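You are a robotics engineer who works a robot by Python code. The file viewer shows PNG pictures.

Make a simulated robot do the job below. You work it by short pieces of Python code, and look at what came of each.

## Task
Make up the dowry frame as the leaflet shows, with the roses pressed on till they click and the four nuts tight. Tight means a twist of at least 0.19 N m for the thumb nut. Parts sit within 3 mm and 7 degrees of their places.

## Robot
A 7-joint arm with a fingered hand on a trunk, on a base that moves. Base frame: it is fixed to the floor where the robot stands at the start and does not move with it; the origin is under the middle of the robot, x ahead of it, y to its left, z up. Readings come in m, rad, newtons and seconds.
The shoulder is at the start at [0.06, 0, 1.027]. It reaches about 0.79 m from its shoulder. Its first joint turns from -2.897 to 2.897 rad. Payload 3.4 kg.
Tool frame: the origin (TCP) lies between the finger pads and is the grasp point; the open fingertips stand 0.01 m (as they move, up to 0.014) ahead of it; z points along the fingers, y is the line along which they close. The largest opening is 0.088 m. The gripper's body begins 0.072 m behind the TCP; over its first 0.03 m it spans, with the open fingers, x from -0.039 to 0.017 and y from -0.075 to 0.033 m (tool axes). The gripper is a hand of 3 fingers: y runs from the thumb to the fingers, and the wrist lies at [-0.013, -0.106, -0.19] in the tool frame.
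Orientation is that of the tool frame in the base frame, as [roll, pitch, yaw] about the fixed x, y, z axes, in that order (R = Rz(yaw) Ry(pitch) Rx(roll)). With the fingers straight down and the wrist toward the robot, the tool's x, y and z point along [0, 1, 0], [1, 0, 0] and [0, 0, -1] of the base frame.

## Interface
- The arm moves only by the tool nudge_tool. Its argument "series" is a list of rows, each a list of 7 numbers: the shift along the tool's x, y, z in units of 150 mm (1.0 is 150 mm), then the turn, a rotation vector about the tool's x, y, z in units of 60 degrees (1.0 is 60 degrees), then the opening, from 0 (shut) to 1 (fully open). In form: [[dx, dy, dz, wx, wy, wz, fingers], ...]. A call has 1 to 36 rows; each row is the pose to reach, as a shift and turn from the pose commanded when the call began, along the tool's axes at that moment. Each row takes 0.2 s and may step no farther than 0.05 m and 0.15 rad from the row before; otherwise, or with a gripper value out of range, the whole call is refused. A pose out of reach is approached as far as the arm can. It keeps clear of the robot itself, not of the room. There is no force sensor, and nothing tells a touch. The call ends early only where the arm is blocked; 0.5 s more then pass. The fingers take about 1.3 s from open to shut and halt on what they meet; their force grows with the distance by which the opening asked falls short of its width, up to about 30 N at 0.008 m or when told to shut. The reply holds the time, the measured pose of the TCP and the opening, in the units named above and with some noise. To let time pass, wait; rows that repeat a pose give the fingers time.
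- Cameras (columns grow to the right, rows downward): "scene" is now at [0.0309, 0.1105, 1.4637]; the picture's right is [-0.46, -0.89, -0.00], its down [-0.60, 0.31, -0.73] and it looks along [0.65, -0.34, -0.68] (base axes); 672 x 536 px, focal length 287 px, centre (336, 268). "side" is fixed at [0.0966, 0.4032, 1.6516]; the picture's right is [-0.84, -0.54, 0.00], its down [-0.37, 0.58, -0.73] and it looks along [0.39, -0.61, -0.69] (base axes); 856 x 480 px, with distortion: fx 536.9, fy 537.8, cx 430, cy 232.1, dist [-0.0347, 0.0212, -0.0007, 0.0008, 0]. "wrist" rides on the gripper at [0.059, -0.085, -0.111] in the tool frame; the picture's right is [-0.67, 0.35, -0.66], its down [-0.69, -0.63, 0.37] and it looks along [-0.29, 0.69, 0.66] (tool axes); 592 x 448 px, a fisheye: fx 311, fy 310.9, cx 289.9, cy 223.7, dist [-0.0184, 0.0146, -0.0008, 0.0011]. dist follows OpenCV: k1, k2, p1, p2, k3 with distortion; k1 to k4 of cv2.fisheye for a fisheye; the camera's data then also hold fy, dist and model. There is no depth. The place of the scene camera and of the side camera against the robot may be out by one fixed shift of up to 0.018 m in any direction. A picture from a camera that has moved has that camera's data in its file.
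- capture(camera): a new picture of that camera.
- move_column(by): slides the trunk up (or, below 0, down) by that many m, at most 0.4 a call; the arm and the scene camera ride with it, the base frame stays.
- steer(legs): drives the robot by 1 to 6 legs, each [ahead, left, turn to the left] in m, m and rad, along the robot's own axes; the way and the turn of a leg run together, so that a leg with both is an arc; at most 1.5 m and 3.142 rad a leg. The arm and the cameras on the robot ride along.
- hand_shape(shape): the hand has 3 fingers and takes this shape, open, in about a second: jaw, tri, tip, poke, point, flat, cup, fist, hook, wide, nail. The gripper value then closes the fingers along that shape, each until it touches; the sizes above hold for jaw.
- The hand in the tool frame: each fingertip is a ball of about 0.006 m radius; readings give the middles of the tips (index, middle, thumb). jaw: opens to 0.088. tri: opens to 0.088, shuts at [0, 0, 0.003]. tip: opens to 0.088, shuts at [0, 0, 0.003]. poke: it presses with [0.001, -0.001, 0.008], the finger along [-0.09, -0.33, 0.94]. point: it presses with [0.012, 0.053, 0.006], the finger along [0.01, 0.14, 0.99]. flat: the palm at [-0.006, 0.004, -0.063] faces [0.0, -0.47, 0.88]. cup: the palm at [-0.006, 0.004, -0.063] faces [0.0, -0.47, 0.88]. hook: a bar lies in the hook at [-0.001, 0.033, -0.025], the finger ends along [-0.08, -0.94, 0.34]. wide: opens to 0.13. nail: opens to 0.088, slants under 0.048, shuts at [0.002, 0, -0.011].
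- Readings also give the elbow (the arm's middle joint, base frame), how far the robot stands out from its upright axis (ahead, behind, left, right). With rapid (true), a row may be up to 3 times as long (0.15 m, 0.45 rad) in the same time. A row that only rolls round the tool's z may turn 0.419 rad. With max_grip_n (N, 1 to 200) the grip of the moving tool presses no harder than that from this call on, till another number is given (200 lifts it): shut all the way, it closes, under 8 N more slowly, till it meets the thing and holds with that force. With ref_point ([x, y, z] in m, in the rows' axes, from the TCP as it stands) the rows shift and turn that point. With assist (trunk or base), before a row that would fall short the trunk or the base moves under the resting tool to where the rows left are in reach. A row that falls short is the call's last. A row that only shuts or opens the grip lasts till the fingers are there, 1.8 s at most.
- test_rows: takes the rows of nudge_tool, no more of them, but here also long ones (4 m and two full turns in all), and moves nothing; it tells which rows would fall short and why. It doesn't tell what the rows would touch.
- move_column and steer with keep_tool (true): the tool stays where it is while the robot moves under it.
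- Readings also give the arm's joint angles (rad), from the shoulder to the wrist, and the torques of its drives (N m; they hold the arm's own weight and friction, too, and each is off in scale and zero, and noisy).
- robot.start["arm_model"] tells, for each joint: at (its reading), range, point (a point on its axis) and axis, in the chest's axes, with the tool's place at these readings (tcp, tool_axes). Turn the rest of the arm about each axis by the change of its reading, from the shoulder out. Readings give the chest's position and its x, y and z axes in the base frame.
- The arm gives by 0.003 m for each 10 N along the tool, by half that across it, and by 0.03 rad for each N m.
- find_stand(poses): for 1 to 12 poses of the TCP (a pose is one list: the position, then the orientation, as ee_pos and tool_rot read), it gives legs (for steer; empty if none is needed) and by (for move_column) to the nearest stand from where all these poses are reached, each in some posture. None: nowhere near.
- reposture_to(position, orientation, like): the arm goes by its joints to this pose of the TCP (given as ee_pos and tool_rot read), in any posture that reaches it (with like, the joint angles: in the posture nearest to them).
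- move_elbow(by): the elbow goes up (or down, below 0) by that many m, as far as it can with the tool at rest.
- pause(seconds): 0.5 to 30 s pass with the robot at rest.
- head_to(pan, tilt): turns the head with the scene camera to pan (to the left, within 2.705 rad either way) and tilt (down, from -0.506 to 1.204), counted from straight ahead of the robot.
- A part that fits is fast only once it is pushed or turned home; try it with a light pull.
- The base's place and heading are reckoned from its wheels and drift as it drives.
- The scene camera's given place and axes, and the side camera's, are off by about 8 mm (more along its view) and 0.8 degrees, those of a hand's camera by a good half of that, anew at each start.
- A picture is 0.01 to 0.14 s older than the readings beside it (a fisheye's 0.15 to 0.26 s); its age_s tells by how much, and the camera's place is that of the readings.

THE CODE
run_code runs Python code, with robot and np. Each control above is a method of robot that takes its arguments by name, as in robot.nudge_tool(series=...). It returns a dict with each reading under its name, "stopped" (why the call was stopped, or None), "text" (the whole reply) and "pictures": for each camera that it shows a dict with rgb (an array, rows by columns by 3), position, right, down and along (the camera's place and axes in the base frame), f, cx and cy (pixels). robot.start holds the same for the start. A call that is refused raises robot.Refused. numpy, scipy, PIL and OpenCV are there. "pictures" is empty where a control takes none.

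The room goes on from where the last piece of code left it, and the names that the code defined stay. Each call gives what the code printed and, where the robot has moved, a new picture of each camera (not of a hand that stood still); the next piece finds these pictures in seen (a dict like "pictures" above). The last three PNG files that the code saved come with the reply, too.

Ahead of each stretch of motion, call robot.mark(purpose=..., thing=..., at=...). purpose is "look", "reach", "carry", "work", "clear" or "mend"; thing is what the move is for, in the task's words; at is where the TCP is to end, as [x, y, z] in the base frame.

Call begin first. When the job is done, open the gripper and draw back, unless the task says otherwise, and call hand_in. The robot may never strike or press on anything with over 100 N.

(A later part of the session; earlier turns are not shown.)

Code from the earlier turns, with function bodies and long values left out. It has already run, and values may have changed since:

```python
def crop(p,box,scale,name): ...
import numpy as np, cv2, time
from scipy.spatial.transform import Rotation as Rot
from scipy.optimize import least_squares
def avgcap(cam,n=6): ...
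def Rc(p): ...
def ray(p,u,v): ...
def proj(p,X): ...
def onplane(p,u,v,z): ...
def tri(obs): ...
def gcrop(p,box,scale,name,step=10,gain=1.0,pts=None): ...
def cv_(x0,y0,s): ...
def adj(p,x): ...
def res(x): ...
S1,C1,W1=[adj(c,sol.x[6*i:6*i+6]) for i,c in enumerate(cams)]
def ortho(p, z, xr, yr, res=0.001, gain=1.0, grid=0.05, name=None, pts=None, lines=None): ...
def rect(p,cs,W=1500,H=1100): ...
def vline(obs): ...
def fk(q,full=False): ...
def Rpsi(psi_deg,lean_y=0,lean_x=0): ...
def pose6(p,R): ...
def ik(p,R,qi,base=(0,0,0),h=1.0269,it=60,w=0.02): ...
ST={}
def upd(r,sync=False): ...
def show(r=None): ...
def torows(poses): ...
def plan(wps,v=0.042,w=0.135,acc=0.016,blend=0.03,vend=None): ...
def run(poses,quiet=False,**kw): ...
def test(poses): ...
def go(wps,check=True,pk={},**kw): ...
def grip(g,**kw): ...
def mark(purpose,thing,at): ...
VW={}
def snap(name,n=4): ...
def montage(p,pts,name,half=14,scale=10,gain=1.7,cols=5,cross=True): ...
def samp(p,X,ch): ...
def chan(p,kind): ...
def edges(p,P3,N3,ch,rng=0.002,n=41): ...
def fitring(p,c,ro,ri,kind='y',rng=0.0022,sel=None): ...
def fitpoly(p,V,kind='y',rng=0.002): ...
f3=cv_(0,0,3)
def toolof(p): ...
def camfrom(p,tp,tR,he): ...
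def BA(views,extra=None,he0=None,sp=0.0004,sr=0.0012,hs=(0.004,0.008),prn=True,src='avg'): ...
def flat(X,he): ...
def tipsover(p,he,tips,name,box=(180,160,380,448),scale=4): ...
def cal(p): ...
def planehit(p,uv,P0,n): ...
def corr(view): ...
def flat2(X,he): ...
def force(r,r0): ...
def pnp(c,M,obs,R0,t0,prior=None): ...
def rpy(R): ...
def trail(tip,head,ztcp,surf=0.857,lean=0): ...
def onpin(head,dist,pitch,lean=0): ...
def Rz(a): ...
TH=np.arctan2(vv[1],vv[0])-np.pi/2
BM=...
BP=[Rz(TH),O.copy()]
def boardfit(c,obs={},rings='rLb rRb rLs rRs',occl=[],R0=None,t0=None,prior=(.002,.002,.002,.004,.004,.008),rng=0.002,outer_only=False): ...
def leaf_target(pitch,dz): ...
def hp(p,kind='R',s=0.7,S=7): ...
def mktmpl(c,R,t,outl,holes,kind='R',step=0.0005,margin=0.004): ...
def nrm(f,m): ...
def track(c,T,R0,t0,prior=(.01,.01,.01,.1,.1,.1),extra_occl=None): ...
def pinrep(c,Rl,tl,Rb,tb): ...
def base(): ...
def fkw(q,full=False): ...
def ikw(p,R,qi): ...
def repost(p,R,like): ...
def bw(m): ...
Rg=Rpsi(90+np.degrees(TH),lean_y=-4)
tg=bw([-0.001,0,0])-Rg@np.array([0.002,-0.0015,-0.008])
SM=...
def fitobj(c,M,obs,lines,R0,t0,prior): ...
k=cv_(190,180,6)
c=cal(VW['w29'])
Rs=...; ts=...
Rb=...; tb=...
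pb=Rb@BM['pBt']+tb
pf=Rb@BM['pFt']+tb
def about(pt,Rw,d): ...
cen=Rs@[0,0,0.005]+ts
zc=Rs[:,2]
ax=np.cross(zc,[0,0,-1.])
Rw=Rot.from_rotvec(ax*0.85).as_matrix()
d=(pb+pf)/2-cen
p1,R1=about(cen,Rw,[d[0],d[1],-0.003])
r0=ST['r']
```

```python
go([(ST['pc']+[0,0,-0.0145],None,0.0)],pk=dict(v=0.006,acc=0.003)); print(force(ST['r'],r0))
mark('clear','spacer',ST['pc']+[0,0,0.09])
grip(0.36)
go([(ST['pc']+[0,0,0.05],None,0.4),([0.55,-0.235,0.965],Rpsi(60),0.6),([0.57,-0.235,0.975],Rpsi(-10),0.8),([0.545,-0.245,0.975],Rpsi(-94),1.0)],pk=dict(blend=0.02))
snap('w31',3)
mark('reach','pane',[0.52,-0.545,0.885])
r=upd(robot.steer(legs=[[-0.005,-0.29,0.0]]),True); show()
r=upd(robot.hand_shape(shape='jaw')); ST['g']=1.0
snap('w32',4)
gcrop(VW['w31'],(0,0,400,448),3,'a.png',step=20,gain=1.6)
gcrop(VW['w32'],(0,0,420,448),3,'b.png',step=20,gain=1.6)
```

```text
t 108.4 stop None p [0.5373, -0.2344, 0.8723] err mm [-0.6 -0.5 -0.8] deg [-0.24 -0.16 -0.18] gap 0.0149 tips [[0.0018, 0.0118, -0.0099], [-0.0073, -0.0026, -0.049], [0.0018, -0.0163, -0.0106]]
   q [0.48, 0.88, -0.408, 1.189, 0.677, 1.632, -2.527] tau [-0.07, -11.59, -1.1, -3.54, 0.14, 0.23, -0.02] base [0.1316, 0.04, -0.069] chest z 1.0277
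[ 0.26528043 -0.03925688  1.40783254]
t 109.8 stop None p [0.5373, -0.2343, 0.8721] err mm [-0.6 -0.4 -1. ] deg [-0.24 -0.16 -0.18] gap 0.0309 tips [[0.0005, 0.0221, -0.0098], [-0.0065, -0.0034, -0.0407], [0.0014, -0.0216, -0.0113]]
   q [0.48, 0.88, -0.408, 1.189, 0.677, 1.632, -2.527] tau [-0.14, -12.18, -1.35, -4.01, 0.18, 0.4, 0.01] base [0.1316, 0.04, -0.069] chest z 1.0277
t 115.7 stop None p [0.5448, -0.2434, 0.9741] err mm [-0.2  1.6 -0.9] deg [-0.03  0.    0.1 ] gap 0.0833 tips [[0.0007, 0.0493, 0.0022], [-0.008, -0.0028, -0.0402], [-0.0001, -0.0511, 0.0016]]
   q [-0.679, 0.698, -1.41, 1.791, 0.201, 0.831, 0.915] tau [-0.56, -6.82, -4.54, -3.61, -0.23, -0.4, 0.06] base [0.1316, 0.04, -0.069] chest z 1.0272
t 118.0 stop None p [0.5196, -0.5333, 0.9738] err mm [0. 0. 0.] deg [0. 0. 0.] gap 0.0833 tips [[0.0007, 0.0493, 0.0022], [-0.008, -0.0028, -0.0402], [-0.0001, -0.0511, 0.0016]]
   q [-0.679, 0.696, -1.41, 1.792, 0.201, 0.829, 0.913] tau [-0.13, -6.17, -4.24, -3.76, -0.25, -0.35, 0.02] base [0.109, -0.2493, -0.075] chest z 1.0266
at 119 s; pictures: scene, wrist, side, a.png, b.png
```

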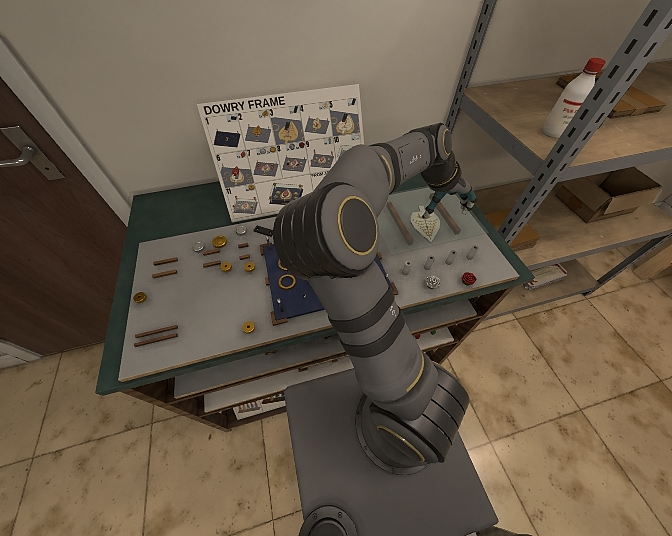

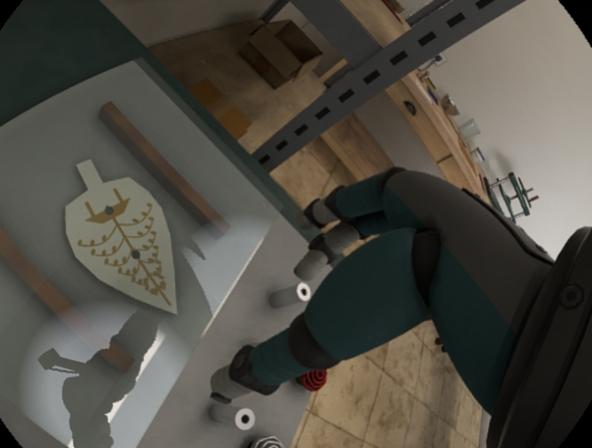

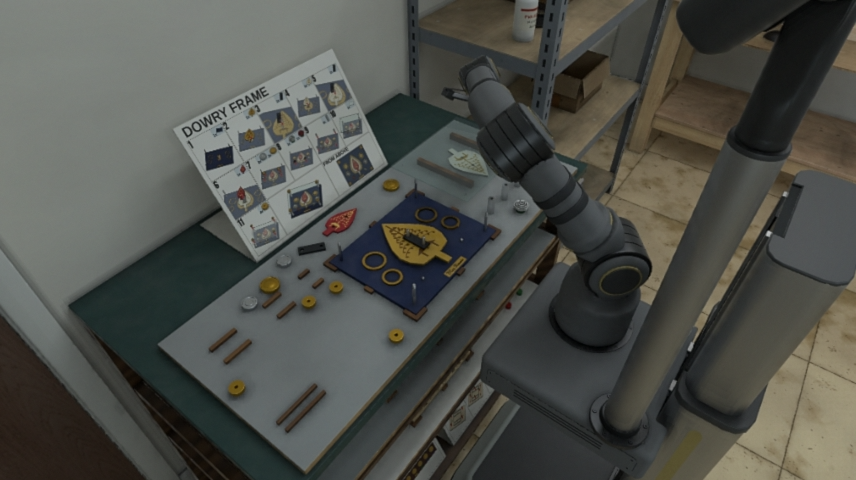

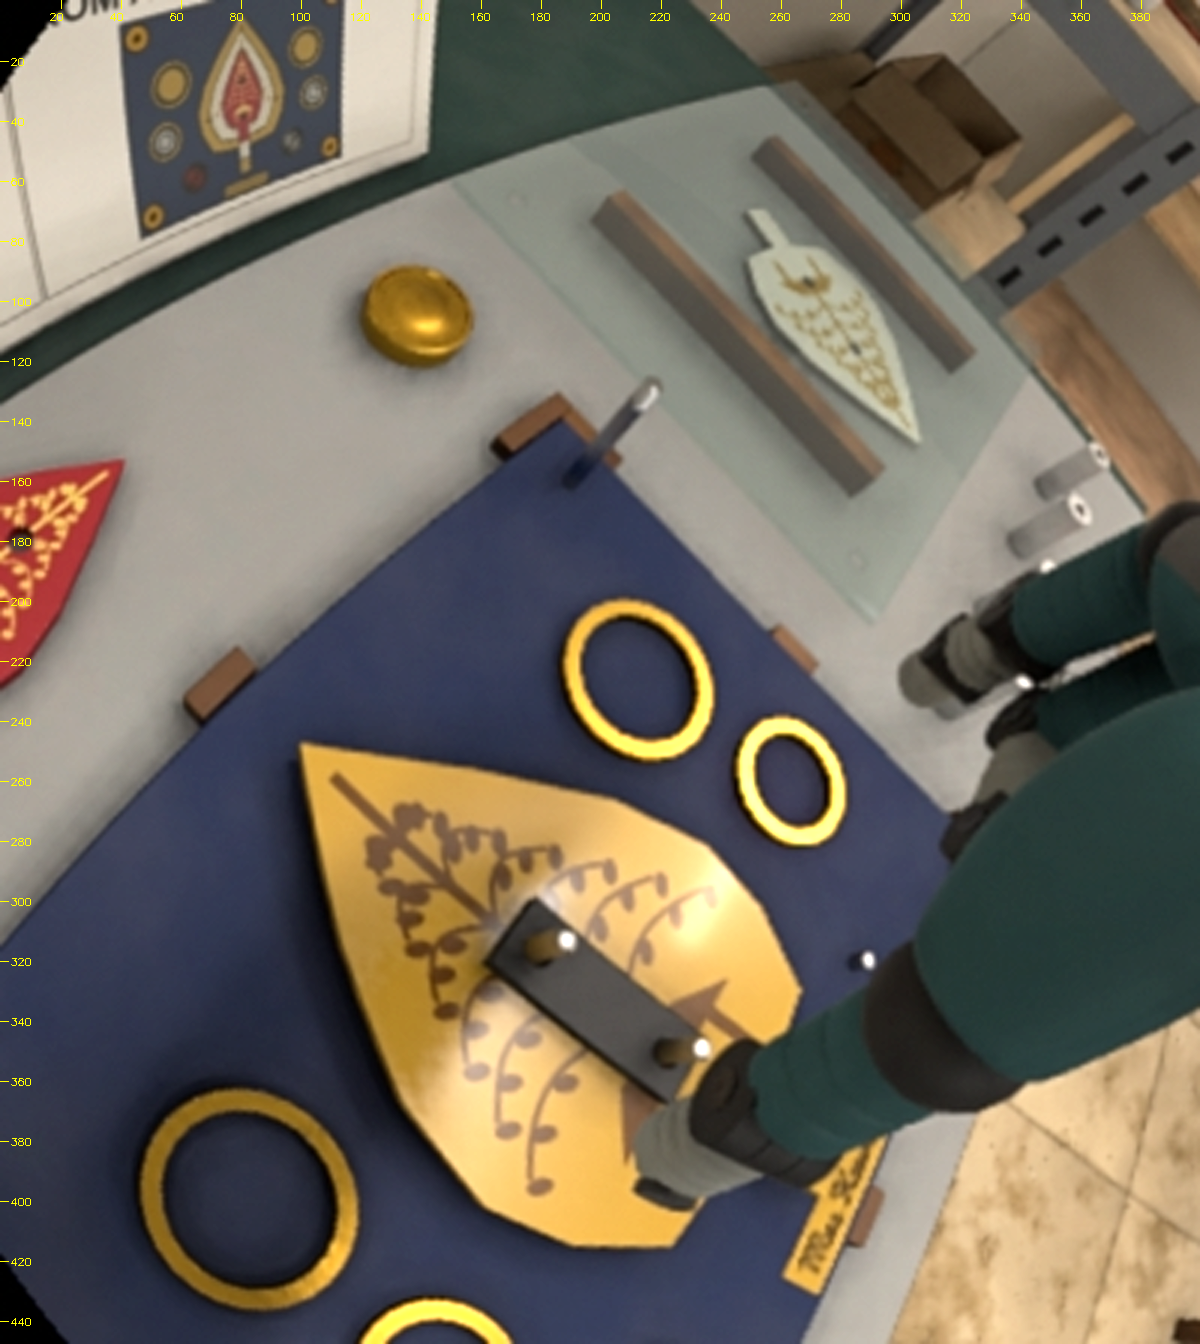

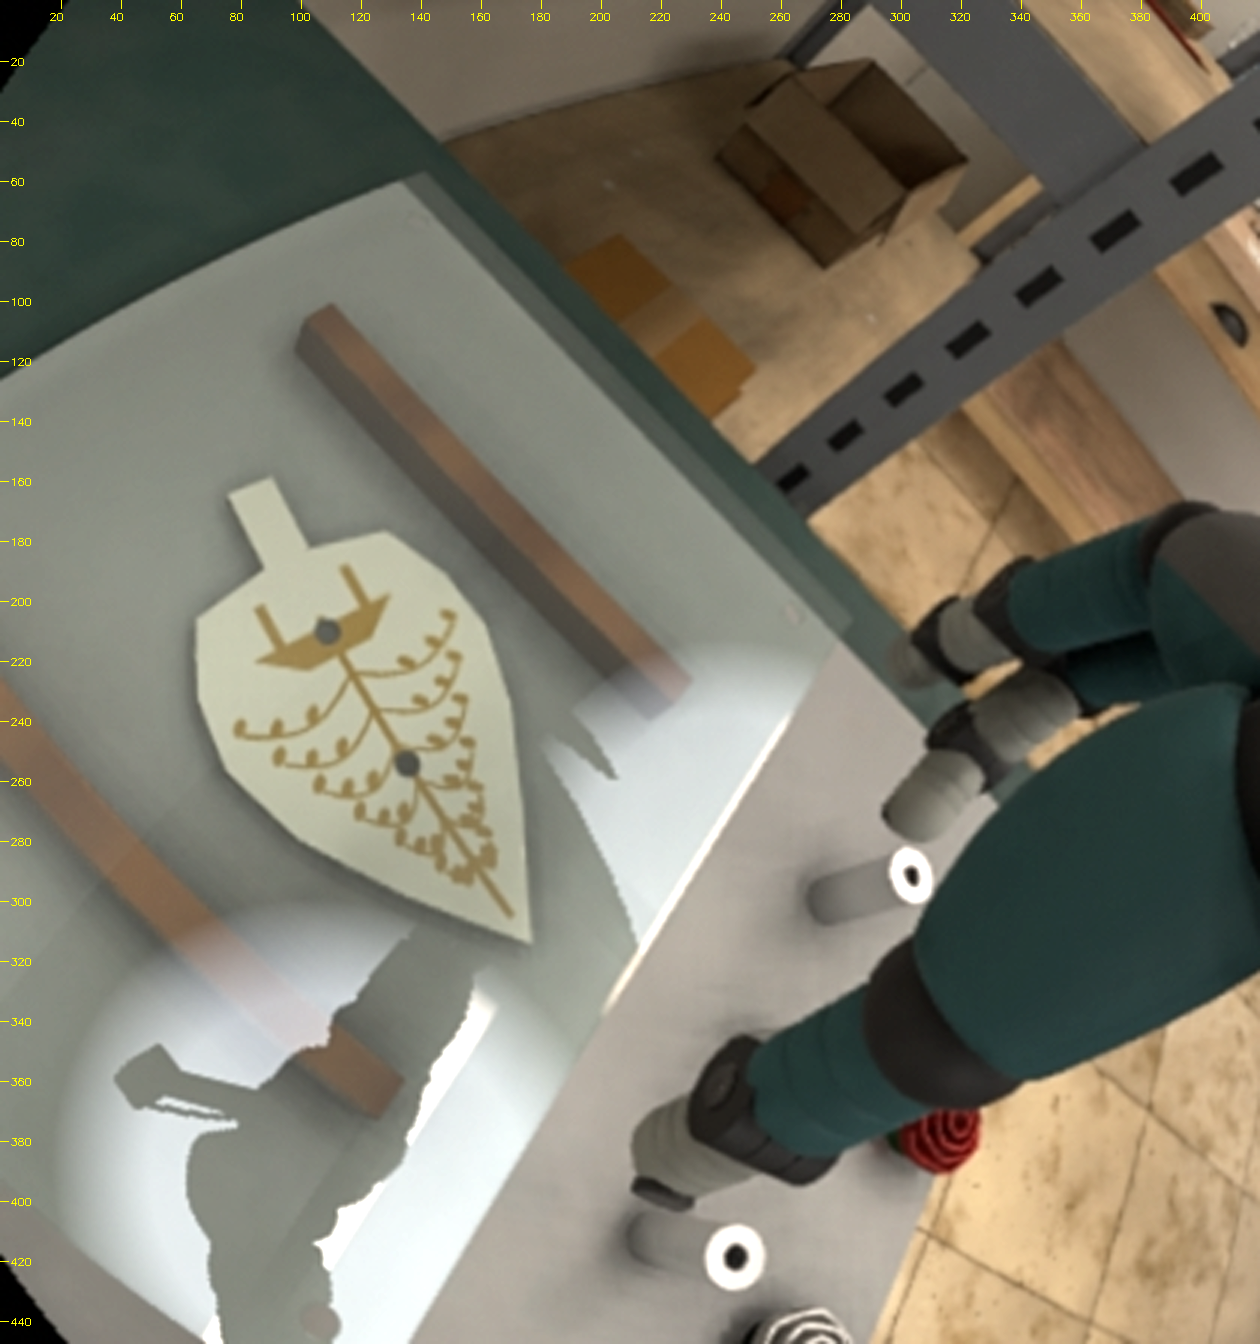

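```python
c31=cal(VW['w31']); c23=cal(VW['w23']); c32=cal(VW['w32'])
Rb,tb=boardfit(c31,{n:f3(*v) for n,v in dict(pBt=(567,940),pFt=(702,1049),stR=(868,959),BRt=(653,385)).items()},rings='rLb rRb rRs')
# express w31 in the stand-1 board frame
def reframe(c,Rb,tb,Rn,tn):
    q=dict(c); D=Rn@Rb.T; q['position']=tn+D@(c['position']-tb)
    for k in('right','down','along'): q[k]=D@c[k]
    q['tp']=tn+D@(c['tp']-tb); q['tR']=D@c['tR']; return q
d31=reframe(c31,Rb,tb,*BP)
F31=dict(wtip=(921,442),wh1=(855,347),wh2=(809,281),wsA=(747,211),wsB=(765,208),bLf1=(886,466),bLf2=(869,481),bLf3=(853,498),bLb1=(626,190),bLb2=(609,194),bLb3=(592,218),bRf1=(976,351),bRb1=(777,136),bRb2=(765,141),hFL=(857,559),hBL=(517,200),pFL=(874,622),pBL=(447,177),S3=(1080,509),S4=(1100,454),lfR=(430,153),G2=(417,310))
F32=dict(wtip=(532,943),wh1=(407,764),wh2=(328,631),wsA=(227,493),wsB=(271,477),bLf1=(404,1080),bRf1=(692,678),bRb1=(332,303),bRb2=(308,314),S3=(912,875),hFR=(794,612),hBR=(418,219),pFR=(852,620),pBR=(430,170),S2=(735,1256),hFL=(320,1322))
for k in F31:
    if k in F32: X,e=tri([(d31,f3(*F31[k])),(c32,f3(*F32[k]))]); print(k,np.round(X,4),np.array(e).ravel())
for k,z in dict(wtip=.86,wh1=.86,wh2=.86,bLf1=.872,bLf3=.856,bLb1=.872,bLb3=.856,bRf1=.872,bRb1=.872,hFL=.874,hBL=.874,pFL=.874,pBL=.874,lfR=.845,G2=.864,S3=.896).items(): print('31',k,np.round(onplane(d31,*f3(*F31[k]),z),4),np.round(onplane(c32,*f3(*F32[k]),z),4) if k in F32 else '')
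for k,z in dict(hFR=.874,hBR=.874,pFR=.874,pBR=.874,S2=.896).items(): print('32',k,np.round(onplane(c32,*f3(*F32[k]),z),4))
```

```text
board shift [-0.6  2.   0.   0.1 -4.3 -3.4] edge pts 260 med px 0.2 {'pBt': [-0.8, -0.0], 'pFt': [-0.1, 0.0], 'stR': [-0.8, 0.2], 'BRt': [1.9, 1.6]}
wtip [ 0.5254 -0.5318  0.8603] [-0.1 -0.1  0.2  0.2]
wh1 [ 0.5772 -0.5492  0.8598] [-0.1 -0.1  0.2  0.2]
wh2 [ 0.615  -0.5622  0.8597] [-0.1 -0.2  0.3  0.4]
wsA [ 0.6619 -0.5708  0.8587] [-0.3 -0.7  0.7  1.1]
wsB [ 0.6574 -0.5835  0.8597] [-0.1 -0.3  0.3  0.5]
bLf1 [ 0.5375 -0.4823  0.8705] [-0.3 -0.2  0.6  0.4]
bRf1 [ 0.5279 -0.6234  0.8692] [-0.2 -0.2  0.4  0.3]
bRb1 [ 0.6866 -0.6336  0.8695] [-0.2 -0.5  0.4  0.9]
bRb2 [ 0.6889 -0.6268  0.866 ] [-0.3 -0.9  0.6  1.6]
hFL [ 0.5292 -0.4238  0.8729] [-0.2 -0.1  0.3  0.2]
S3 [ 0.4117 -0.6407  0.8435] [-0.6 -0.3  0.9  0.4]
31 wtip [ 0.5251 -0.5323  0.86  ] [ 0.5256 -0.5319  0.86  ]
31 wh1 [ 0.577  -0.5487  0.86  ] [ 0.5775 -0.5491  0.86  ]
31 wh2 [ 0.6146 -0.5615  0.86  ] [ 0.6153 -0.5622  0.86  ]
31 bLf1 [ 0.5375 -0.4802  0.872 ] [ 0.5383 -0.4822  0.872 ]
31 bLf3 [ 0.5372 -0.4703  0.856 ] 
31 bLb1 [ 0.6941 -0.4903  0.872 ] 
31 bLb3 [ 0.6965 -0.4824  0.856 ] 
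31 bRf1 [ 0.5285 -0.6176  0.872 ] [ 0.5291 -0.6212  0.872 ]
31 bRb1 [ 0.6847 -0.6271  0.872 ] [ 0.6864 -0.632   0.872 ]
31 hFL [ 0.5293 -0.4225  0.874 ] [ 0.5296 -0.424   0.874 ]
31 hBL [ 0.711  -0.4346  0.874 ] 
31 pFL [ 0.5122 -0.4046  0.874 ] 
31 pBL [ 0.7329 -0.4175  0.874 ] 
31 lfR [ 0.7649 -0.4555  0.845 ] 
31 G2 [ 0.6975 -0.3723  0.864 ] 
31 S3 [ 0.4536 -0.5383  0.896 ] [ 0.4499 -0.6003  0.896 ]
32 hFR [ 0.5129 -0.6678  0.874 ]
32 hBR [ 0.6966 -0.681   0.874 ]
32 pFR [ 0.4933 -0.6844  0.874 ]
32 pBR [ 0.713  -0.7032  0.874 ]
32 S2 [ 0.4582 -0.4813  0.896 ]
at 119 s; pictures: none, as the robot has not moved
```

```python
uB=Rz(TH)[:,0]; vB=Rz(TH)[:,1]
edge=np.array([0.5028,-0.5453,0]); P0=edge+0.016*uB+0.018*vB
Rg=Rpsi(-93.9,lean_x=-0.9)
tg=P0-Rg@[-0.001,0,0]; tg[2]=0.8835
mark('reach','pane',tg)
go([(tg+[0,0,0.02],Rg,1.0),(tg,Rg,1.0,0.008)],pk=dict(v=0.03),max_grip_n=200); r0=ST['r']
def press(dirn,Fmax,step=0.0012,n=6,r0=None):
    r0=r0 or ST['r']; dirn=np.array(dirn,float)
    for i in range(n):
        r=run([(ST['pc']+dirn*step,ST['Rc'],ST['g'])],quiet=True); F=force(r,r0); print(r['ee_pos'],np.round(ST['p']-ST['pc'],4),np.round(F,1))
        if -F@dirn>Fmax or r['stopped']: break
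    return F
press([0,0,-1],5,step=0.002,n=4)
snap('w33',2); gcrop(VW['w33'],(0,0,420,448),3,'b.png',step=20,gain=1.6); show()
```

```text
t 120.8 stop None p [0.52, -0.5266, 0.8851] err mm [-1.   1.9  1.6] deg [0.3  0.04 0.  ] gap 0.086 tips [[0.0045, 0.0507, 0.0019], [-0.0102, 0.0504, 0.0031], [-0.0001, -0.0511, 0.0016]]
   q [-0.602, 0.827, -1.232, 1.904, 0.29, 0.614, 0.977] tau [-0.18, -6.99, -4.33, -2.87, -0.11, -0.41, 0.08] base [0.109, -0.2492, -0.075] chest z 1.0266
[0.5214, -0.5267, 0.8844] [0.0004 0.0018 0.0029] [ 0.2 -0.2  1. ]
[0.521, -0.527, 0.8844] [0.     0.0015 0.0049] [0.2 0.1 4.6]
[0.5198, -0.5279, 0.8824] [-0.0012  0.0006  0.0049] [-0.7 -0.   7.4]
t 123.1 stop None p [0.5198, -0.5279, 0.8824] err mm [-1.2  0.6  4.9] deg [-0.56  0.1  -0.05] gap 0.0798 tips [[0.0045, 0.0507, 0.0019], [-0.0089, 0.0504, 0.0032], [-0.0001, -0.0511, 0.0016]]
   q [-0.609, 0.845, -1.232, 1.906, 0.29, 0.604, 0.991] tau [-0.13, -5.91, -2.16, -1.49, 0.33, -0.02, 0.03] base [0.109, -0.2491, -0.075] chest z 1.0259
at 125 s; pictures: scene, wrist, side, b.png
```

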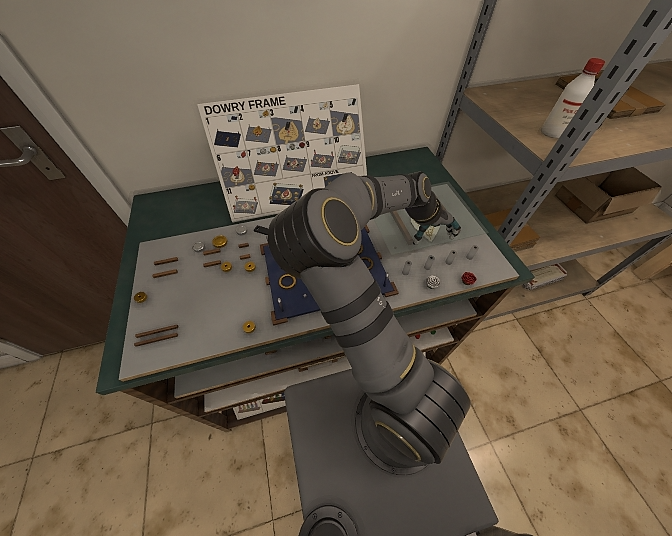

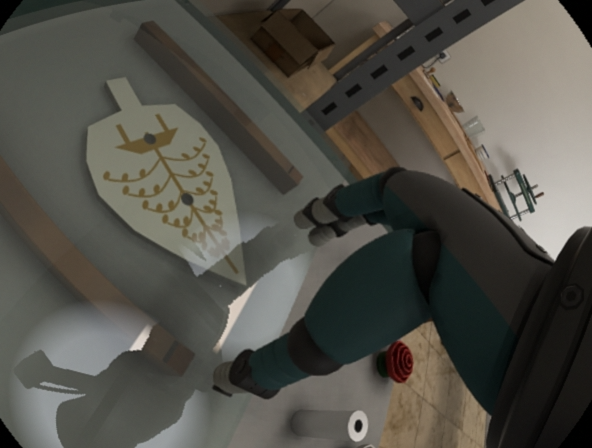

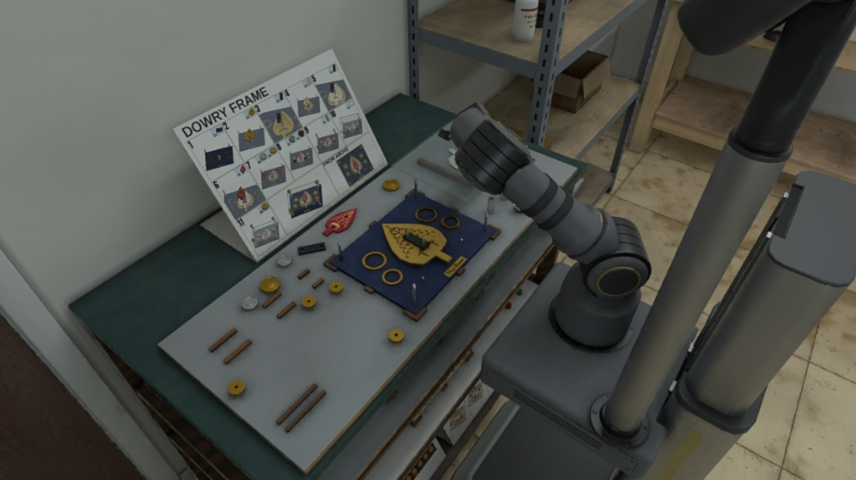

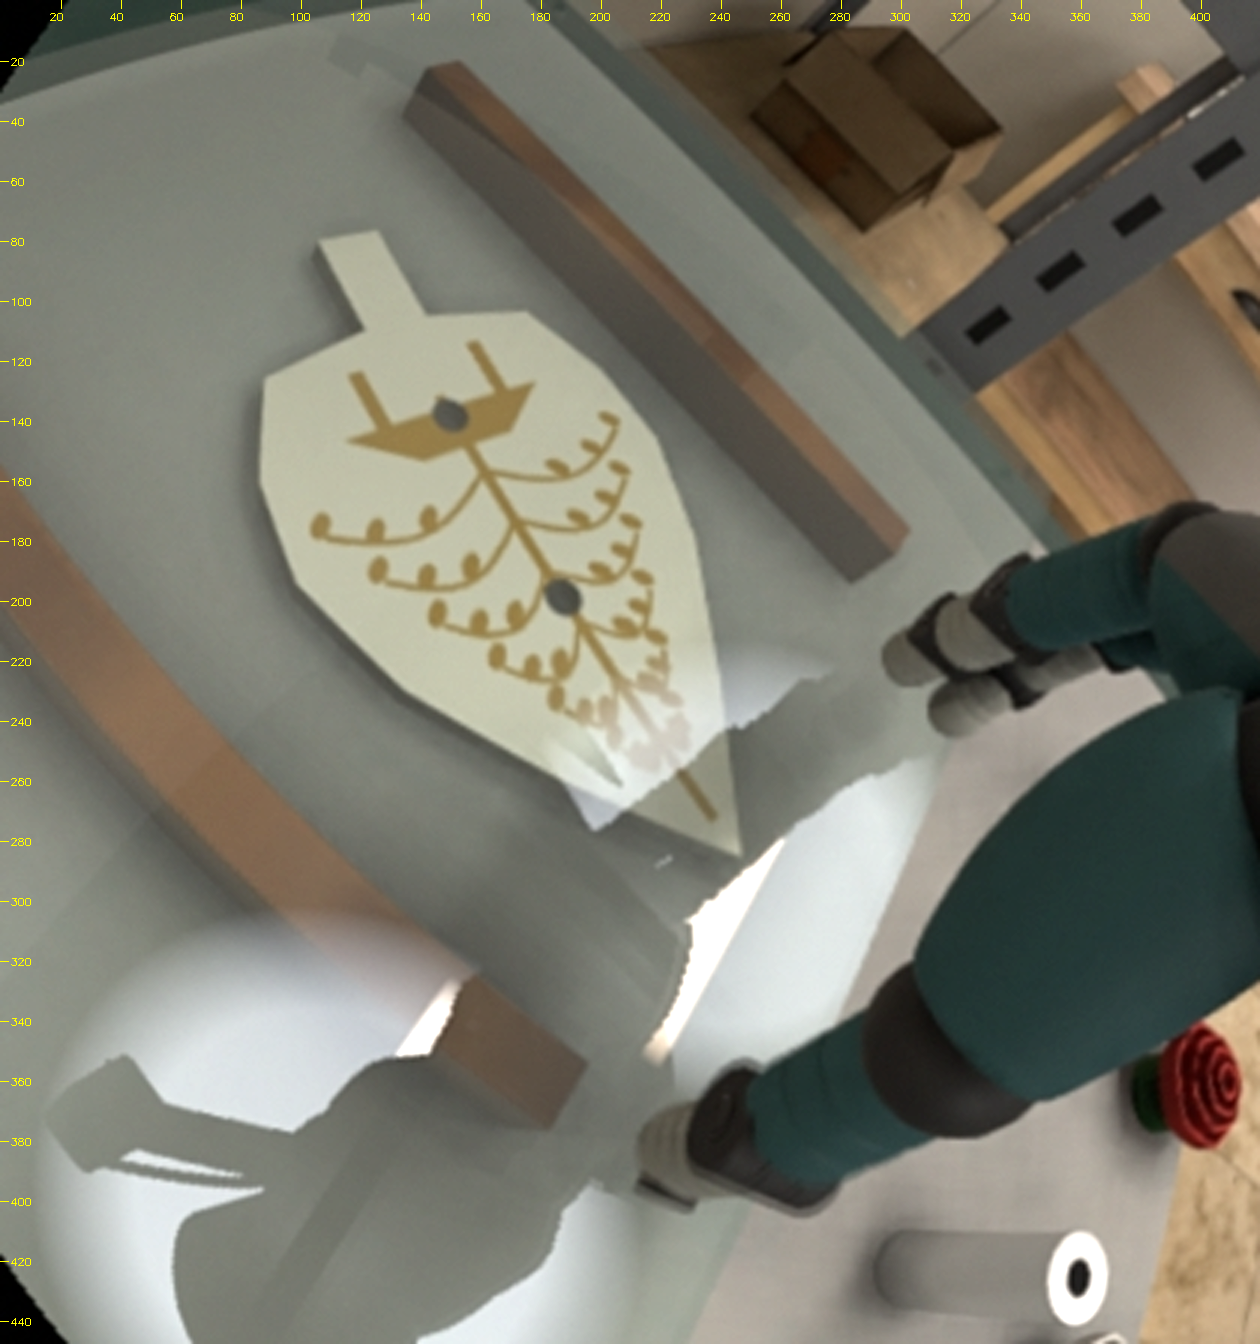

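```python
mark('work','pane',P0+0.171*uB-0.046*vB+[0,0,0.882])
Pstart=ST['pc'].copy(); Pm0=ST['p'].copy()
go([(Pstart+0.028*uB-0.047*vB,None,None)],pk=dict(v=0.008,acc=0.004)); print(force(ST['r'],r0))
snap('w34',2); gcrop(VW['w34'],(0,0,420,448),3,'b.png',step=20,gain=1.6)
```

```text
t 128.3 stop None p [0.5459, -0.5757, 0.8821] err mm [0.2 1.6 4.6] deg [-0.5   0.09 -0.05] gap 0.0762 tips [[0.0045, 0.0507, 0.0019], [-0.0092, 0.0503, 0.0036], [0.0012, -0.0464, 0.0013]]
   q [-0.37, 0.909, -1.129, 1.682, 0.316, 0.646, 0.93] tau [0.29, -6.61, -2.26, -0.93, 0.27, 0.13, 0.05] base [0.109, -0.2492, -0.075] chest z 1.0259
[ 0.12883541 -0.13942408  6.83954562]
at 130 s; pictures: scene, wrist, side, b.png
```

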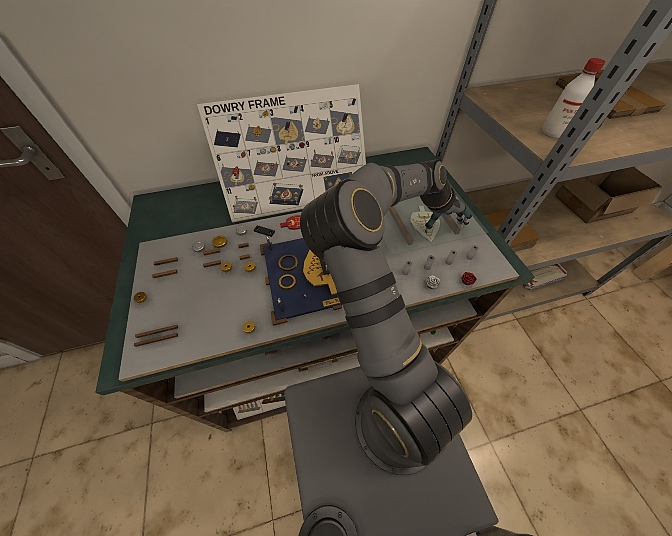

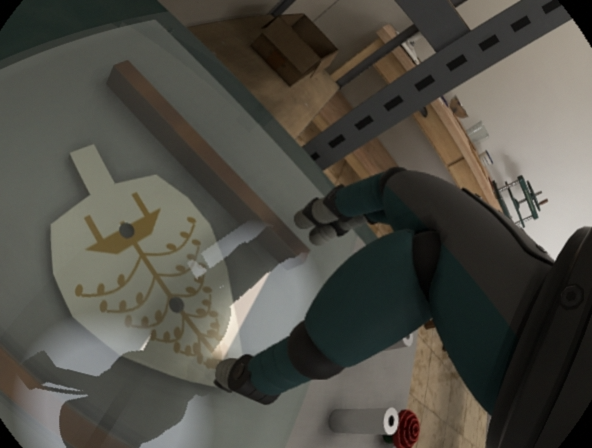

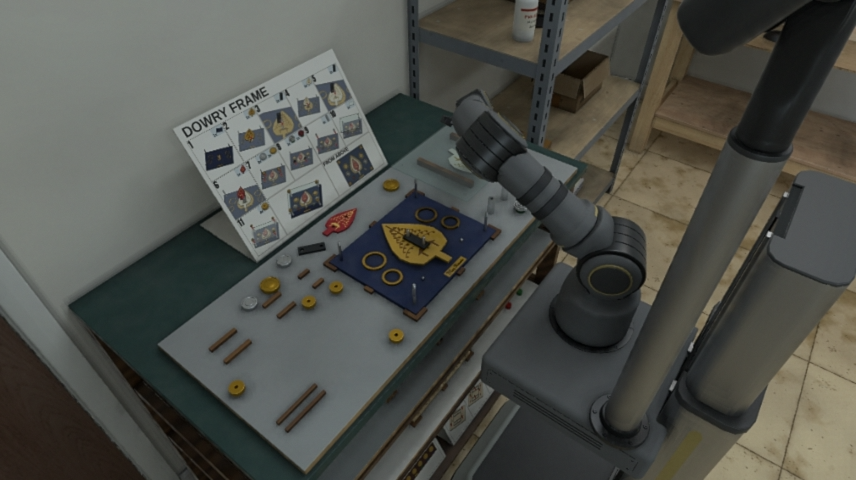

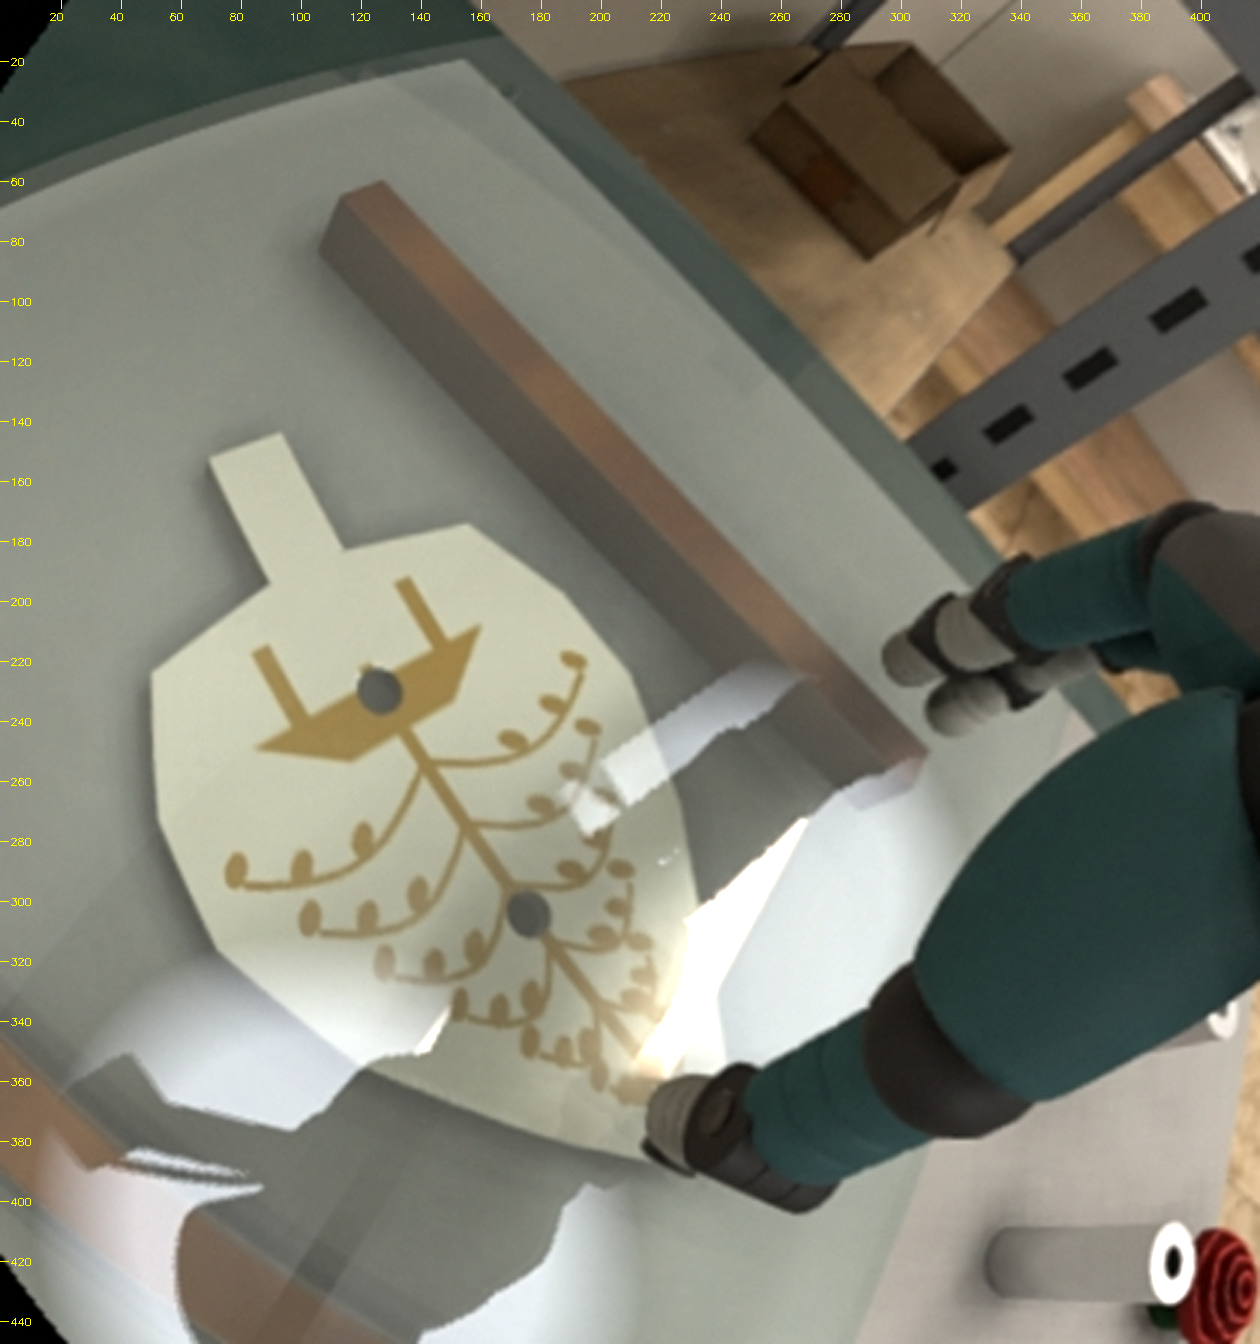

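```python
c=cal(VW['w34']); c33=cal(VW['w33'])
for z in(0.873,0.876):
    print(z,'34 edge',[np.round(onplane(c,*f3(*uv),z),4).tolist() for uv in((858,1340),(928,1150),(1068,712))],'hBR',np.round(onplane(c,*f3(512,92),z-.001),4),'back',np.round(onplane(c,*f3(0,170),z),4))
    print(z,'33 edge',[np.round(onplane(c33,*f3(*uv),z),4).tolist() for uv in((690,1340),(838,1010),(945,752))],'hFR',np.round(onplane(c33,*f3(936,366),z-.001),4))
print('leaf holes',onplane(c,*f3(379,691),.86),onplane(c33,*f3(451,414),.86),onplane(c32,*f3(328,631),.86))
print(tri([(c,f3(379,691)),(c33,f3(451,414)),(c32,f3(328,631))]),tri([(c,f3(928,751)),(c33,f3(912,532)),(c32,f3(692,678))]))
Sx=avgcap('side',6); q=dict(S1); q['rgb']=Sx['rgb']; Cx=avgcap('scene',6)
gcrop(Sx,(370,100,590,230),6,'a.png',gain=1.7); gcrop(Cx,(350,150,530,300),7,'b.png',gain=1.5)
```

```text
0.873 34 edge [[0.503, -0.5112, 0.873], [0.5014, -0.5469, 0.873], [0.4945, -0.6619, 0.873]] hBR [ 0.6953 -0.684   0.872 ] back [ 0.7257 -0.569   0.873 ]
0.873 33 edge [[0.507, -0.4533, 0.873], [0.5038, -0.5118, 0.873], [0.5006, -0.5735, 0.873]] hFR [ 0.5435 -0.6881  0.872 ]
0.876 34 edge [[0.5057, -0.5109, 0.876], [0.5041, -0.5456, 0.876], [0.4974, -0.6576, 0.876]] hBR [ 0.693  -0.6793  0.875 ] back [ 0.7227 -0.5671  0.876 ]
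0.876 33 edge [[0.5089, -0.4532, 0.876], [0.5058, -0.5102, 0.876], [0.5027, -0.5703, 0.876]] hFR [ 0.5445 -0.682   0.875 ]
leaf holes [ 0.61493361 -0.56099893  0.86      ] [ 0.615184   -0.56283709  0.86      ] [ 0.6153445 -0.5621625  0.86     ]
(array([ 0.61472205, -0.56032426,  0.86274456]), [array([ 0.9, -0.9]), array([-0.4, -0.2]), array([-0.3,  0.6])]) (array([ 0.52839972, -0.62083776,  0.87154071]), [array([ 0.9, -0.9]), array([-1. , -0.5]), array([0.2, 1. ])])
at 139 s; pictures: a.png, b.png
```

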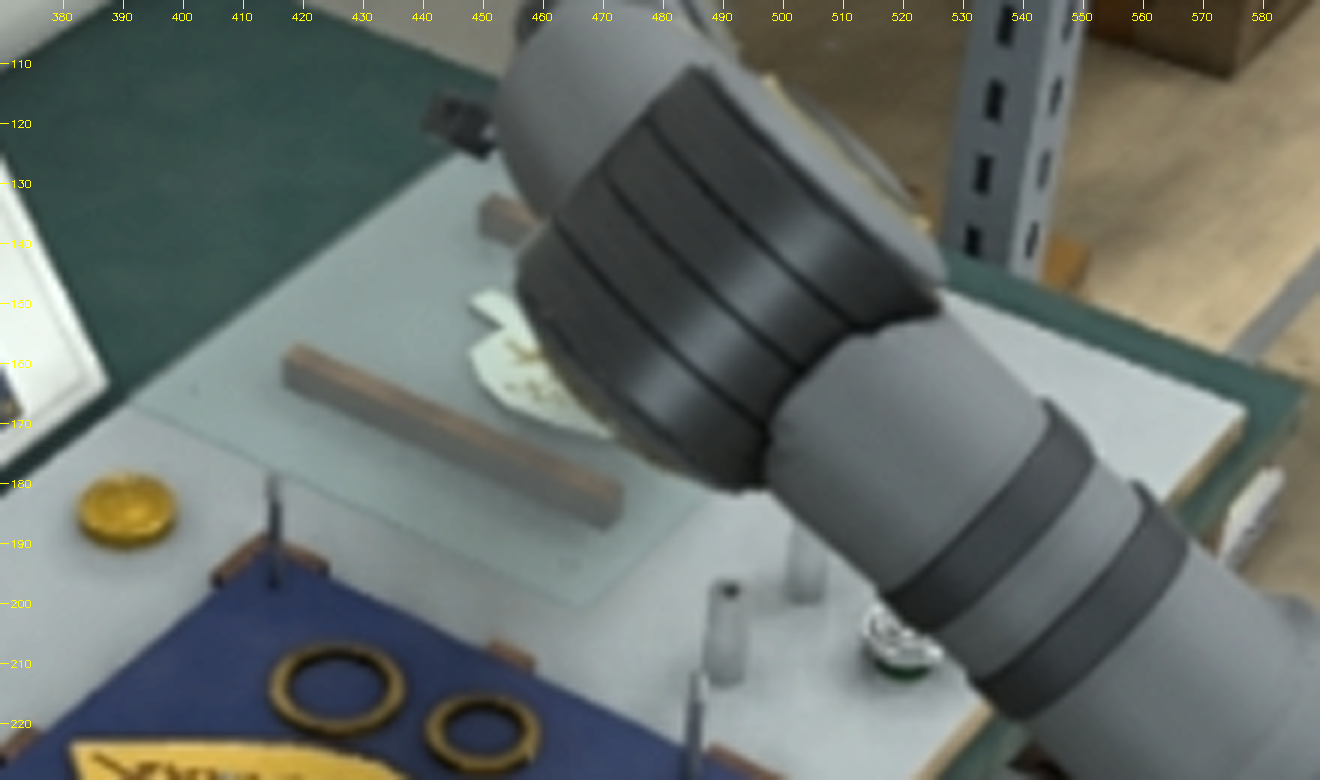

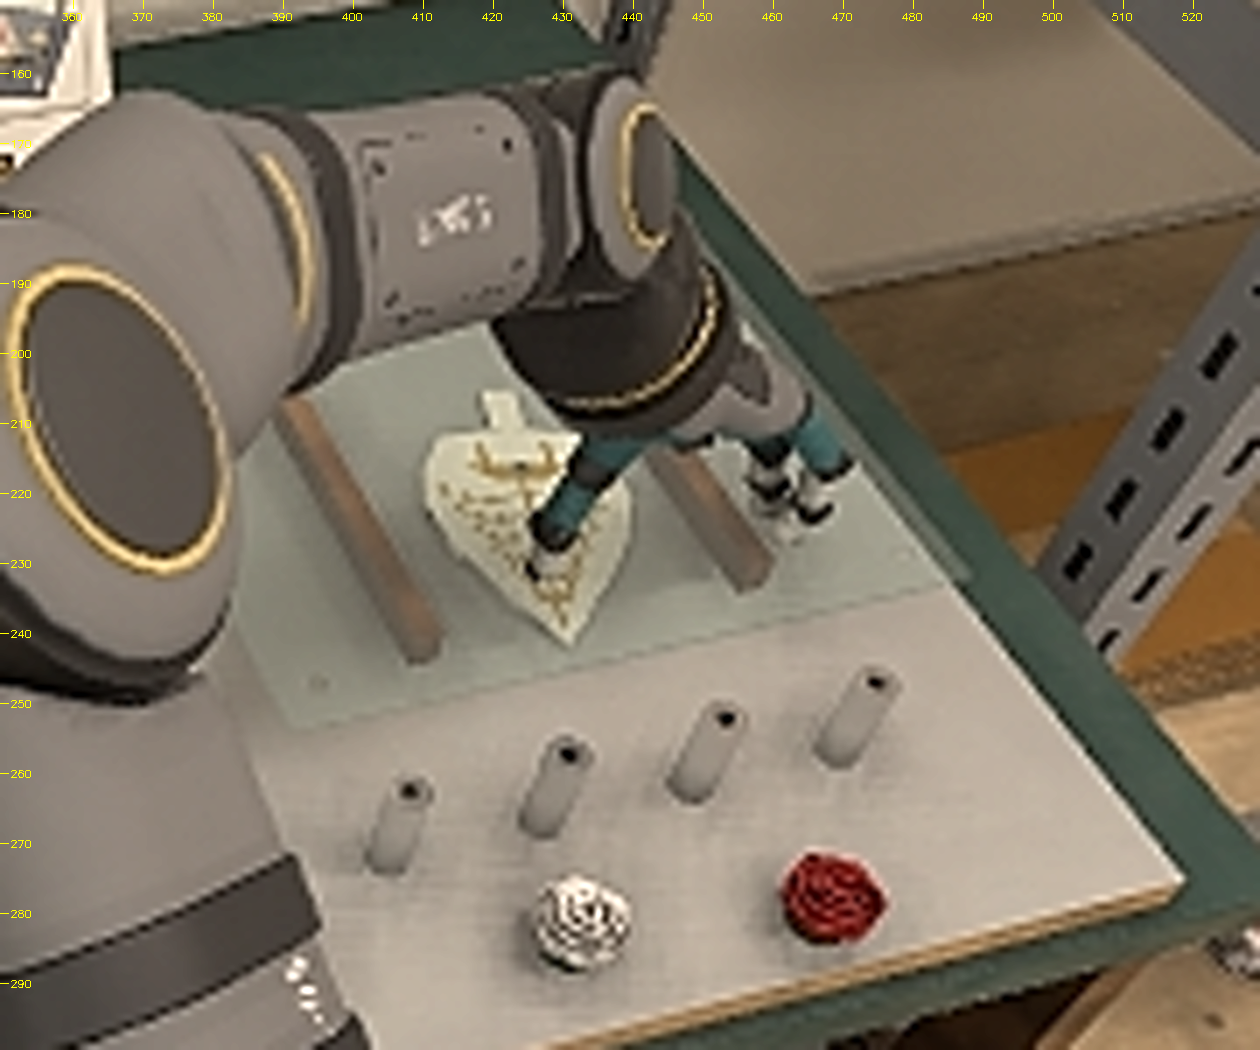

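```python
E=np.array([0.6225,-0.4122,0])-0.005*uB; Rg=Rpsi(2,lean_x=-0.9); dp=np.array([0,-0.001,-0.001])
a=E+0.0165*vB+dp; b=E-0.0355*vB+dp
mark('mend','pane',b+[0,0,0.872])
go([(ST['pc']+[0,0,0.035],None,1.0),([0.60,-0.46,0.925],Rpsi(-20),0.86),(a+[0,0,0.915],Rg,0.86),(a+[0,0,0.872],Rg,0.86,0.014)],pk=dict(blend=0.02)); r0=ST['r']
mark('work','pane',b+[0,0,0.872])
go([(b+[0,0,0.872],Rg,0.86)],pk=dict(v=0.008,acc=0.004)); print(force(ST['r'],r0))
snap('w35',2); gcrop(VW['w35'],(0,0,500,448),2.6,'b.png',step=20,gain=1.6)
```

```text
t 143.9 stop None p [0.6186, -0.3952, 0.8722] err mm [-0.   1.2  1.2] deg [ 0.23 -0.04 -0.04] gap 0.0748 tips [[0.0055, 0.044, 0.0025], [-0.0094, 0.0427, 0.0035], [0.0006, -0.0455, 0.0022]]
   q [0.494, 0.403, 0.145, 1.948, 0.89, 0.307, -1.276] tau [0.23, -8.69, 0.96, -4.37, 0.24, -0.21, -0.01] base [0.109, -0.2492, -0.075] chest z 1.0258
t 146.0 stop None p [0.6139, -0.4468, 0.8712] err mm [-1.2  1.5  0.2] deg [ 0.23 -0.04 -0.04] gap 0.0757 tips [[0.0055, 0.044, 0.0025], [-0.0108, 0.0438, 0.0035], [0.0008, -0.0443, 0.0024]]
   q [0.548, 0.468, 0.077, 1.843, 0.904, 0.415, -1.361] tau [0.81, -10.01, 0.23, -3.95, 0.2, -0.37, -0.04] base [0.109, -0.2492, -0.075] chest z 1.0257
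[ 1.42968789  0.86329505 -0.72853483]
at 146 s; pictures: scene, wrist, side, b.png
```

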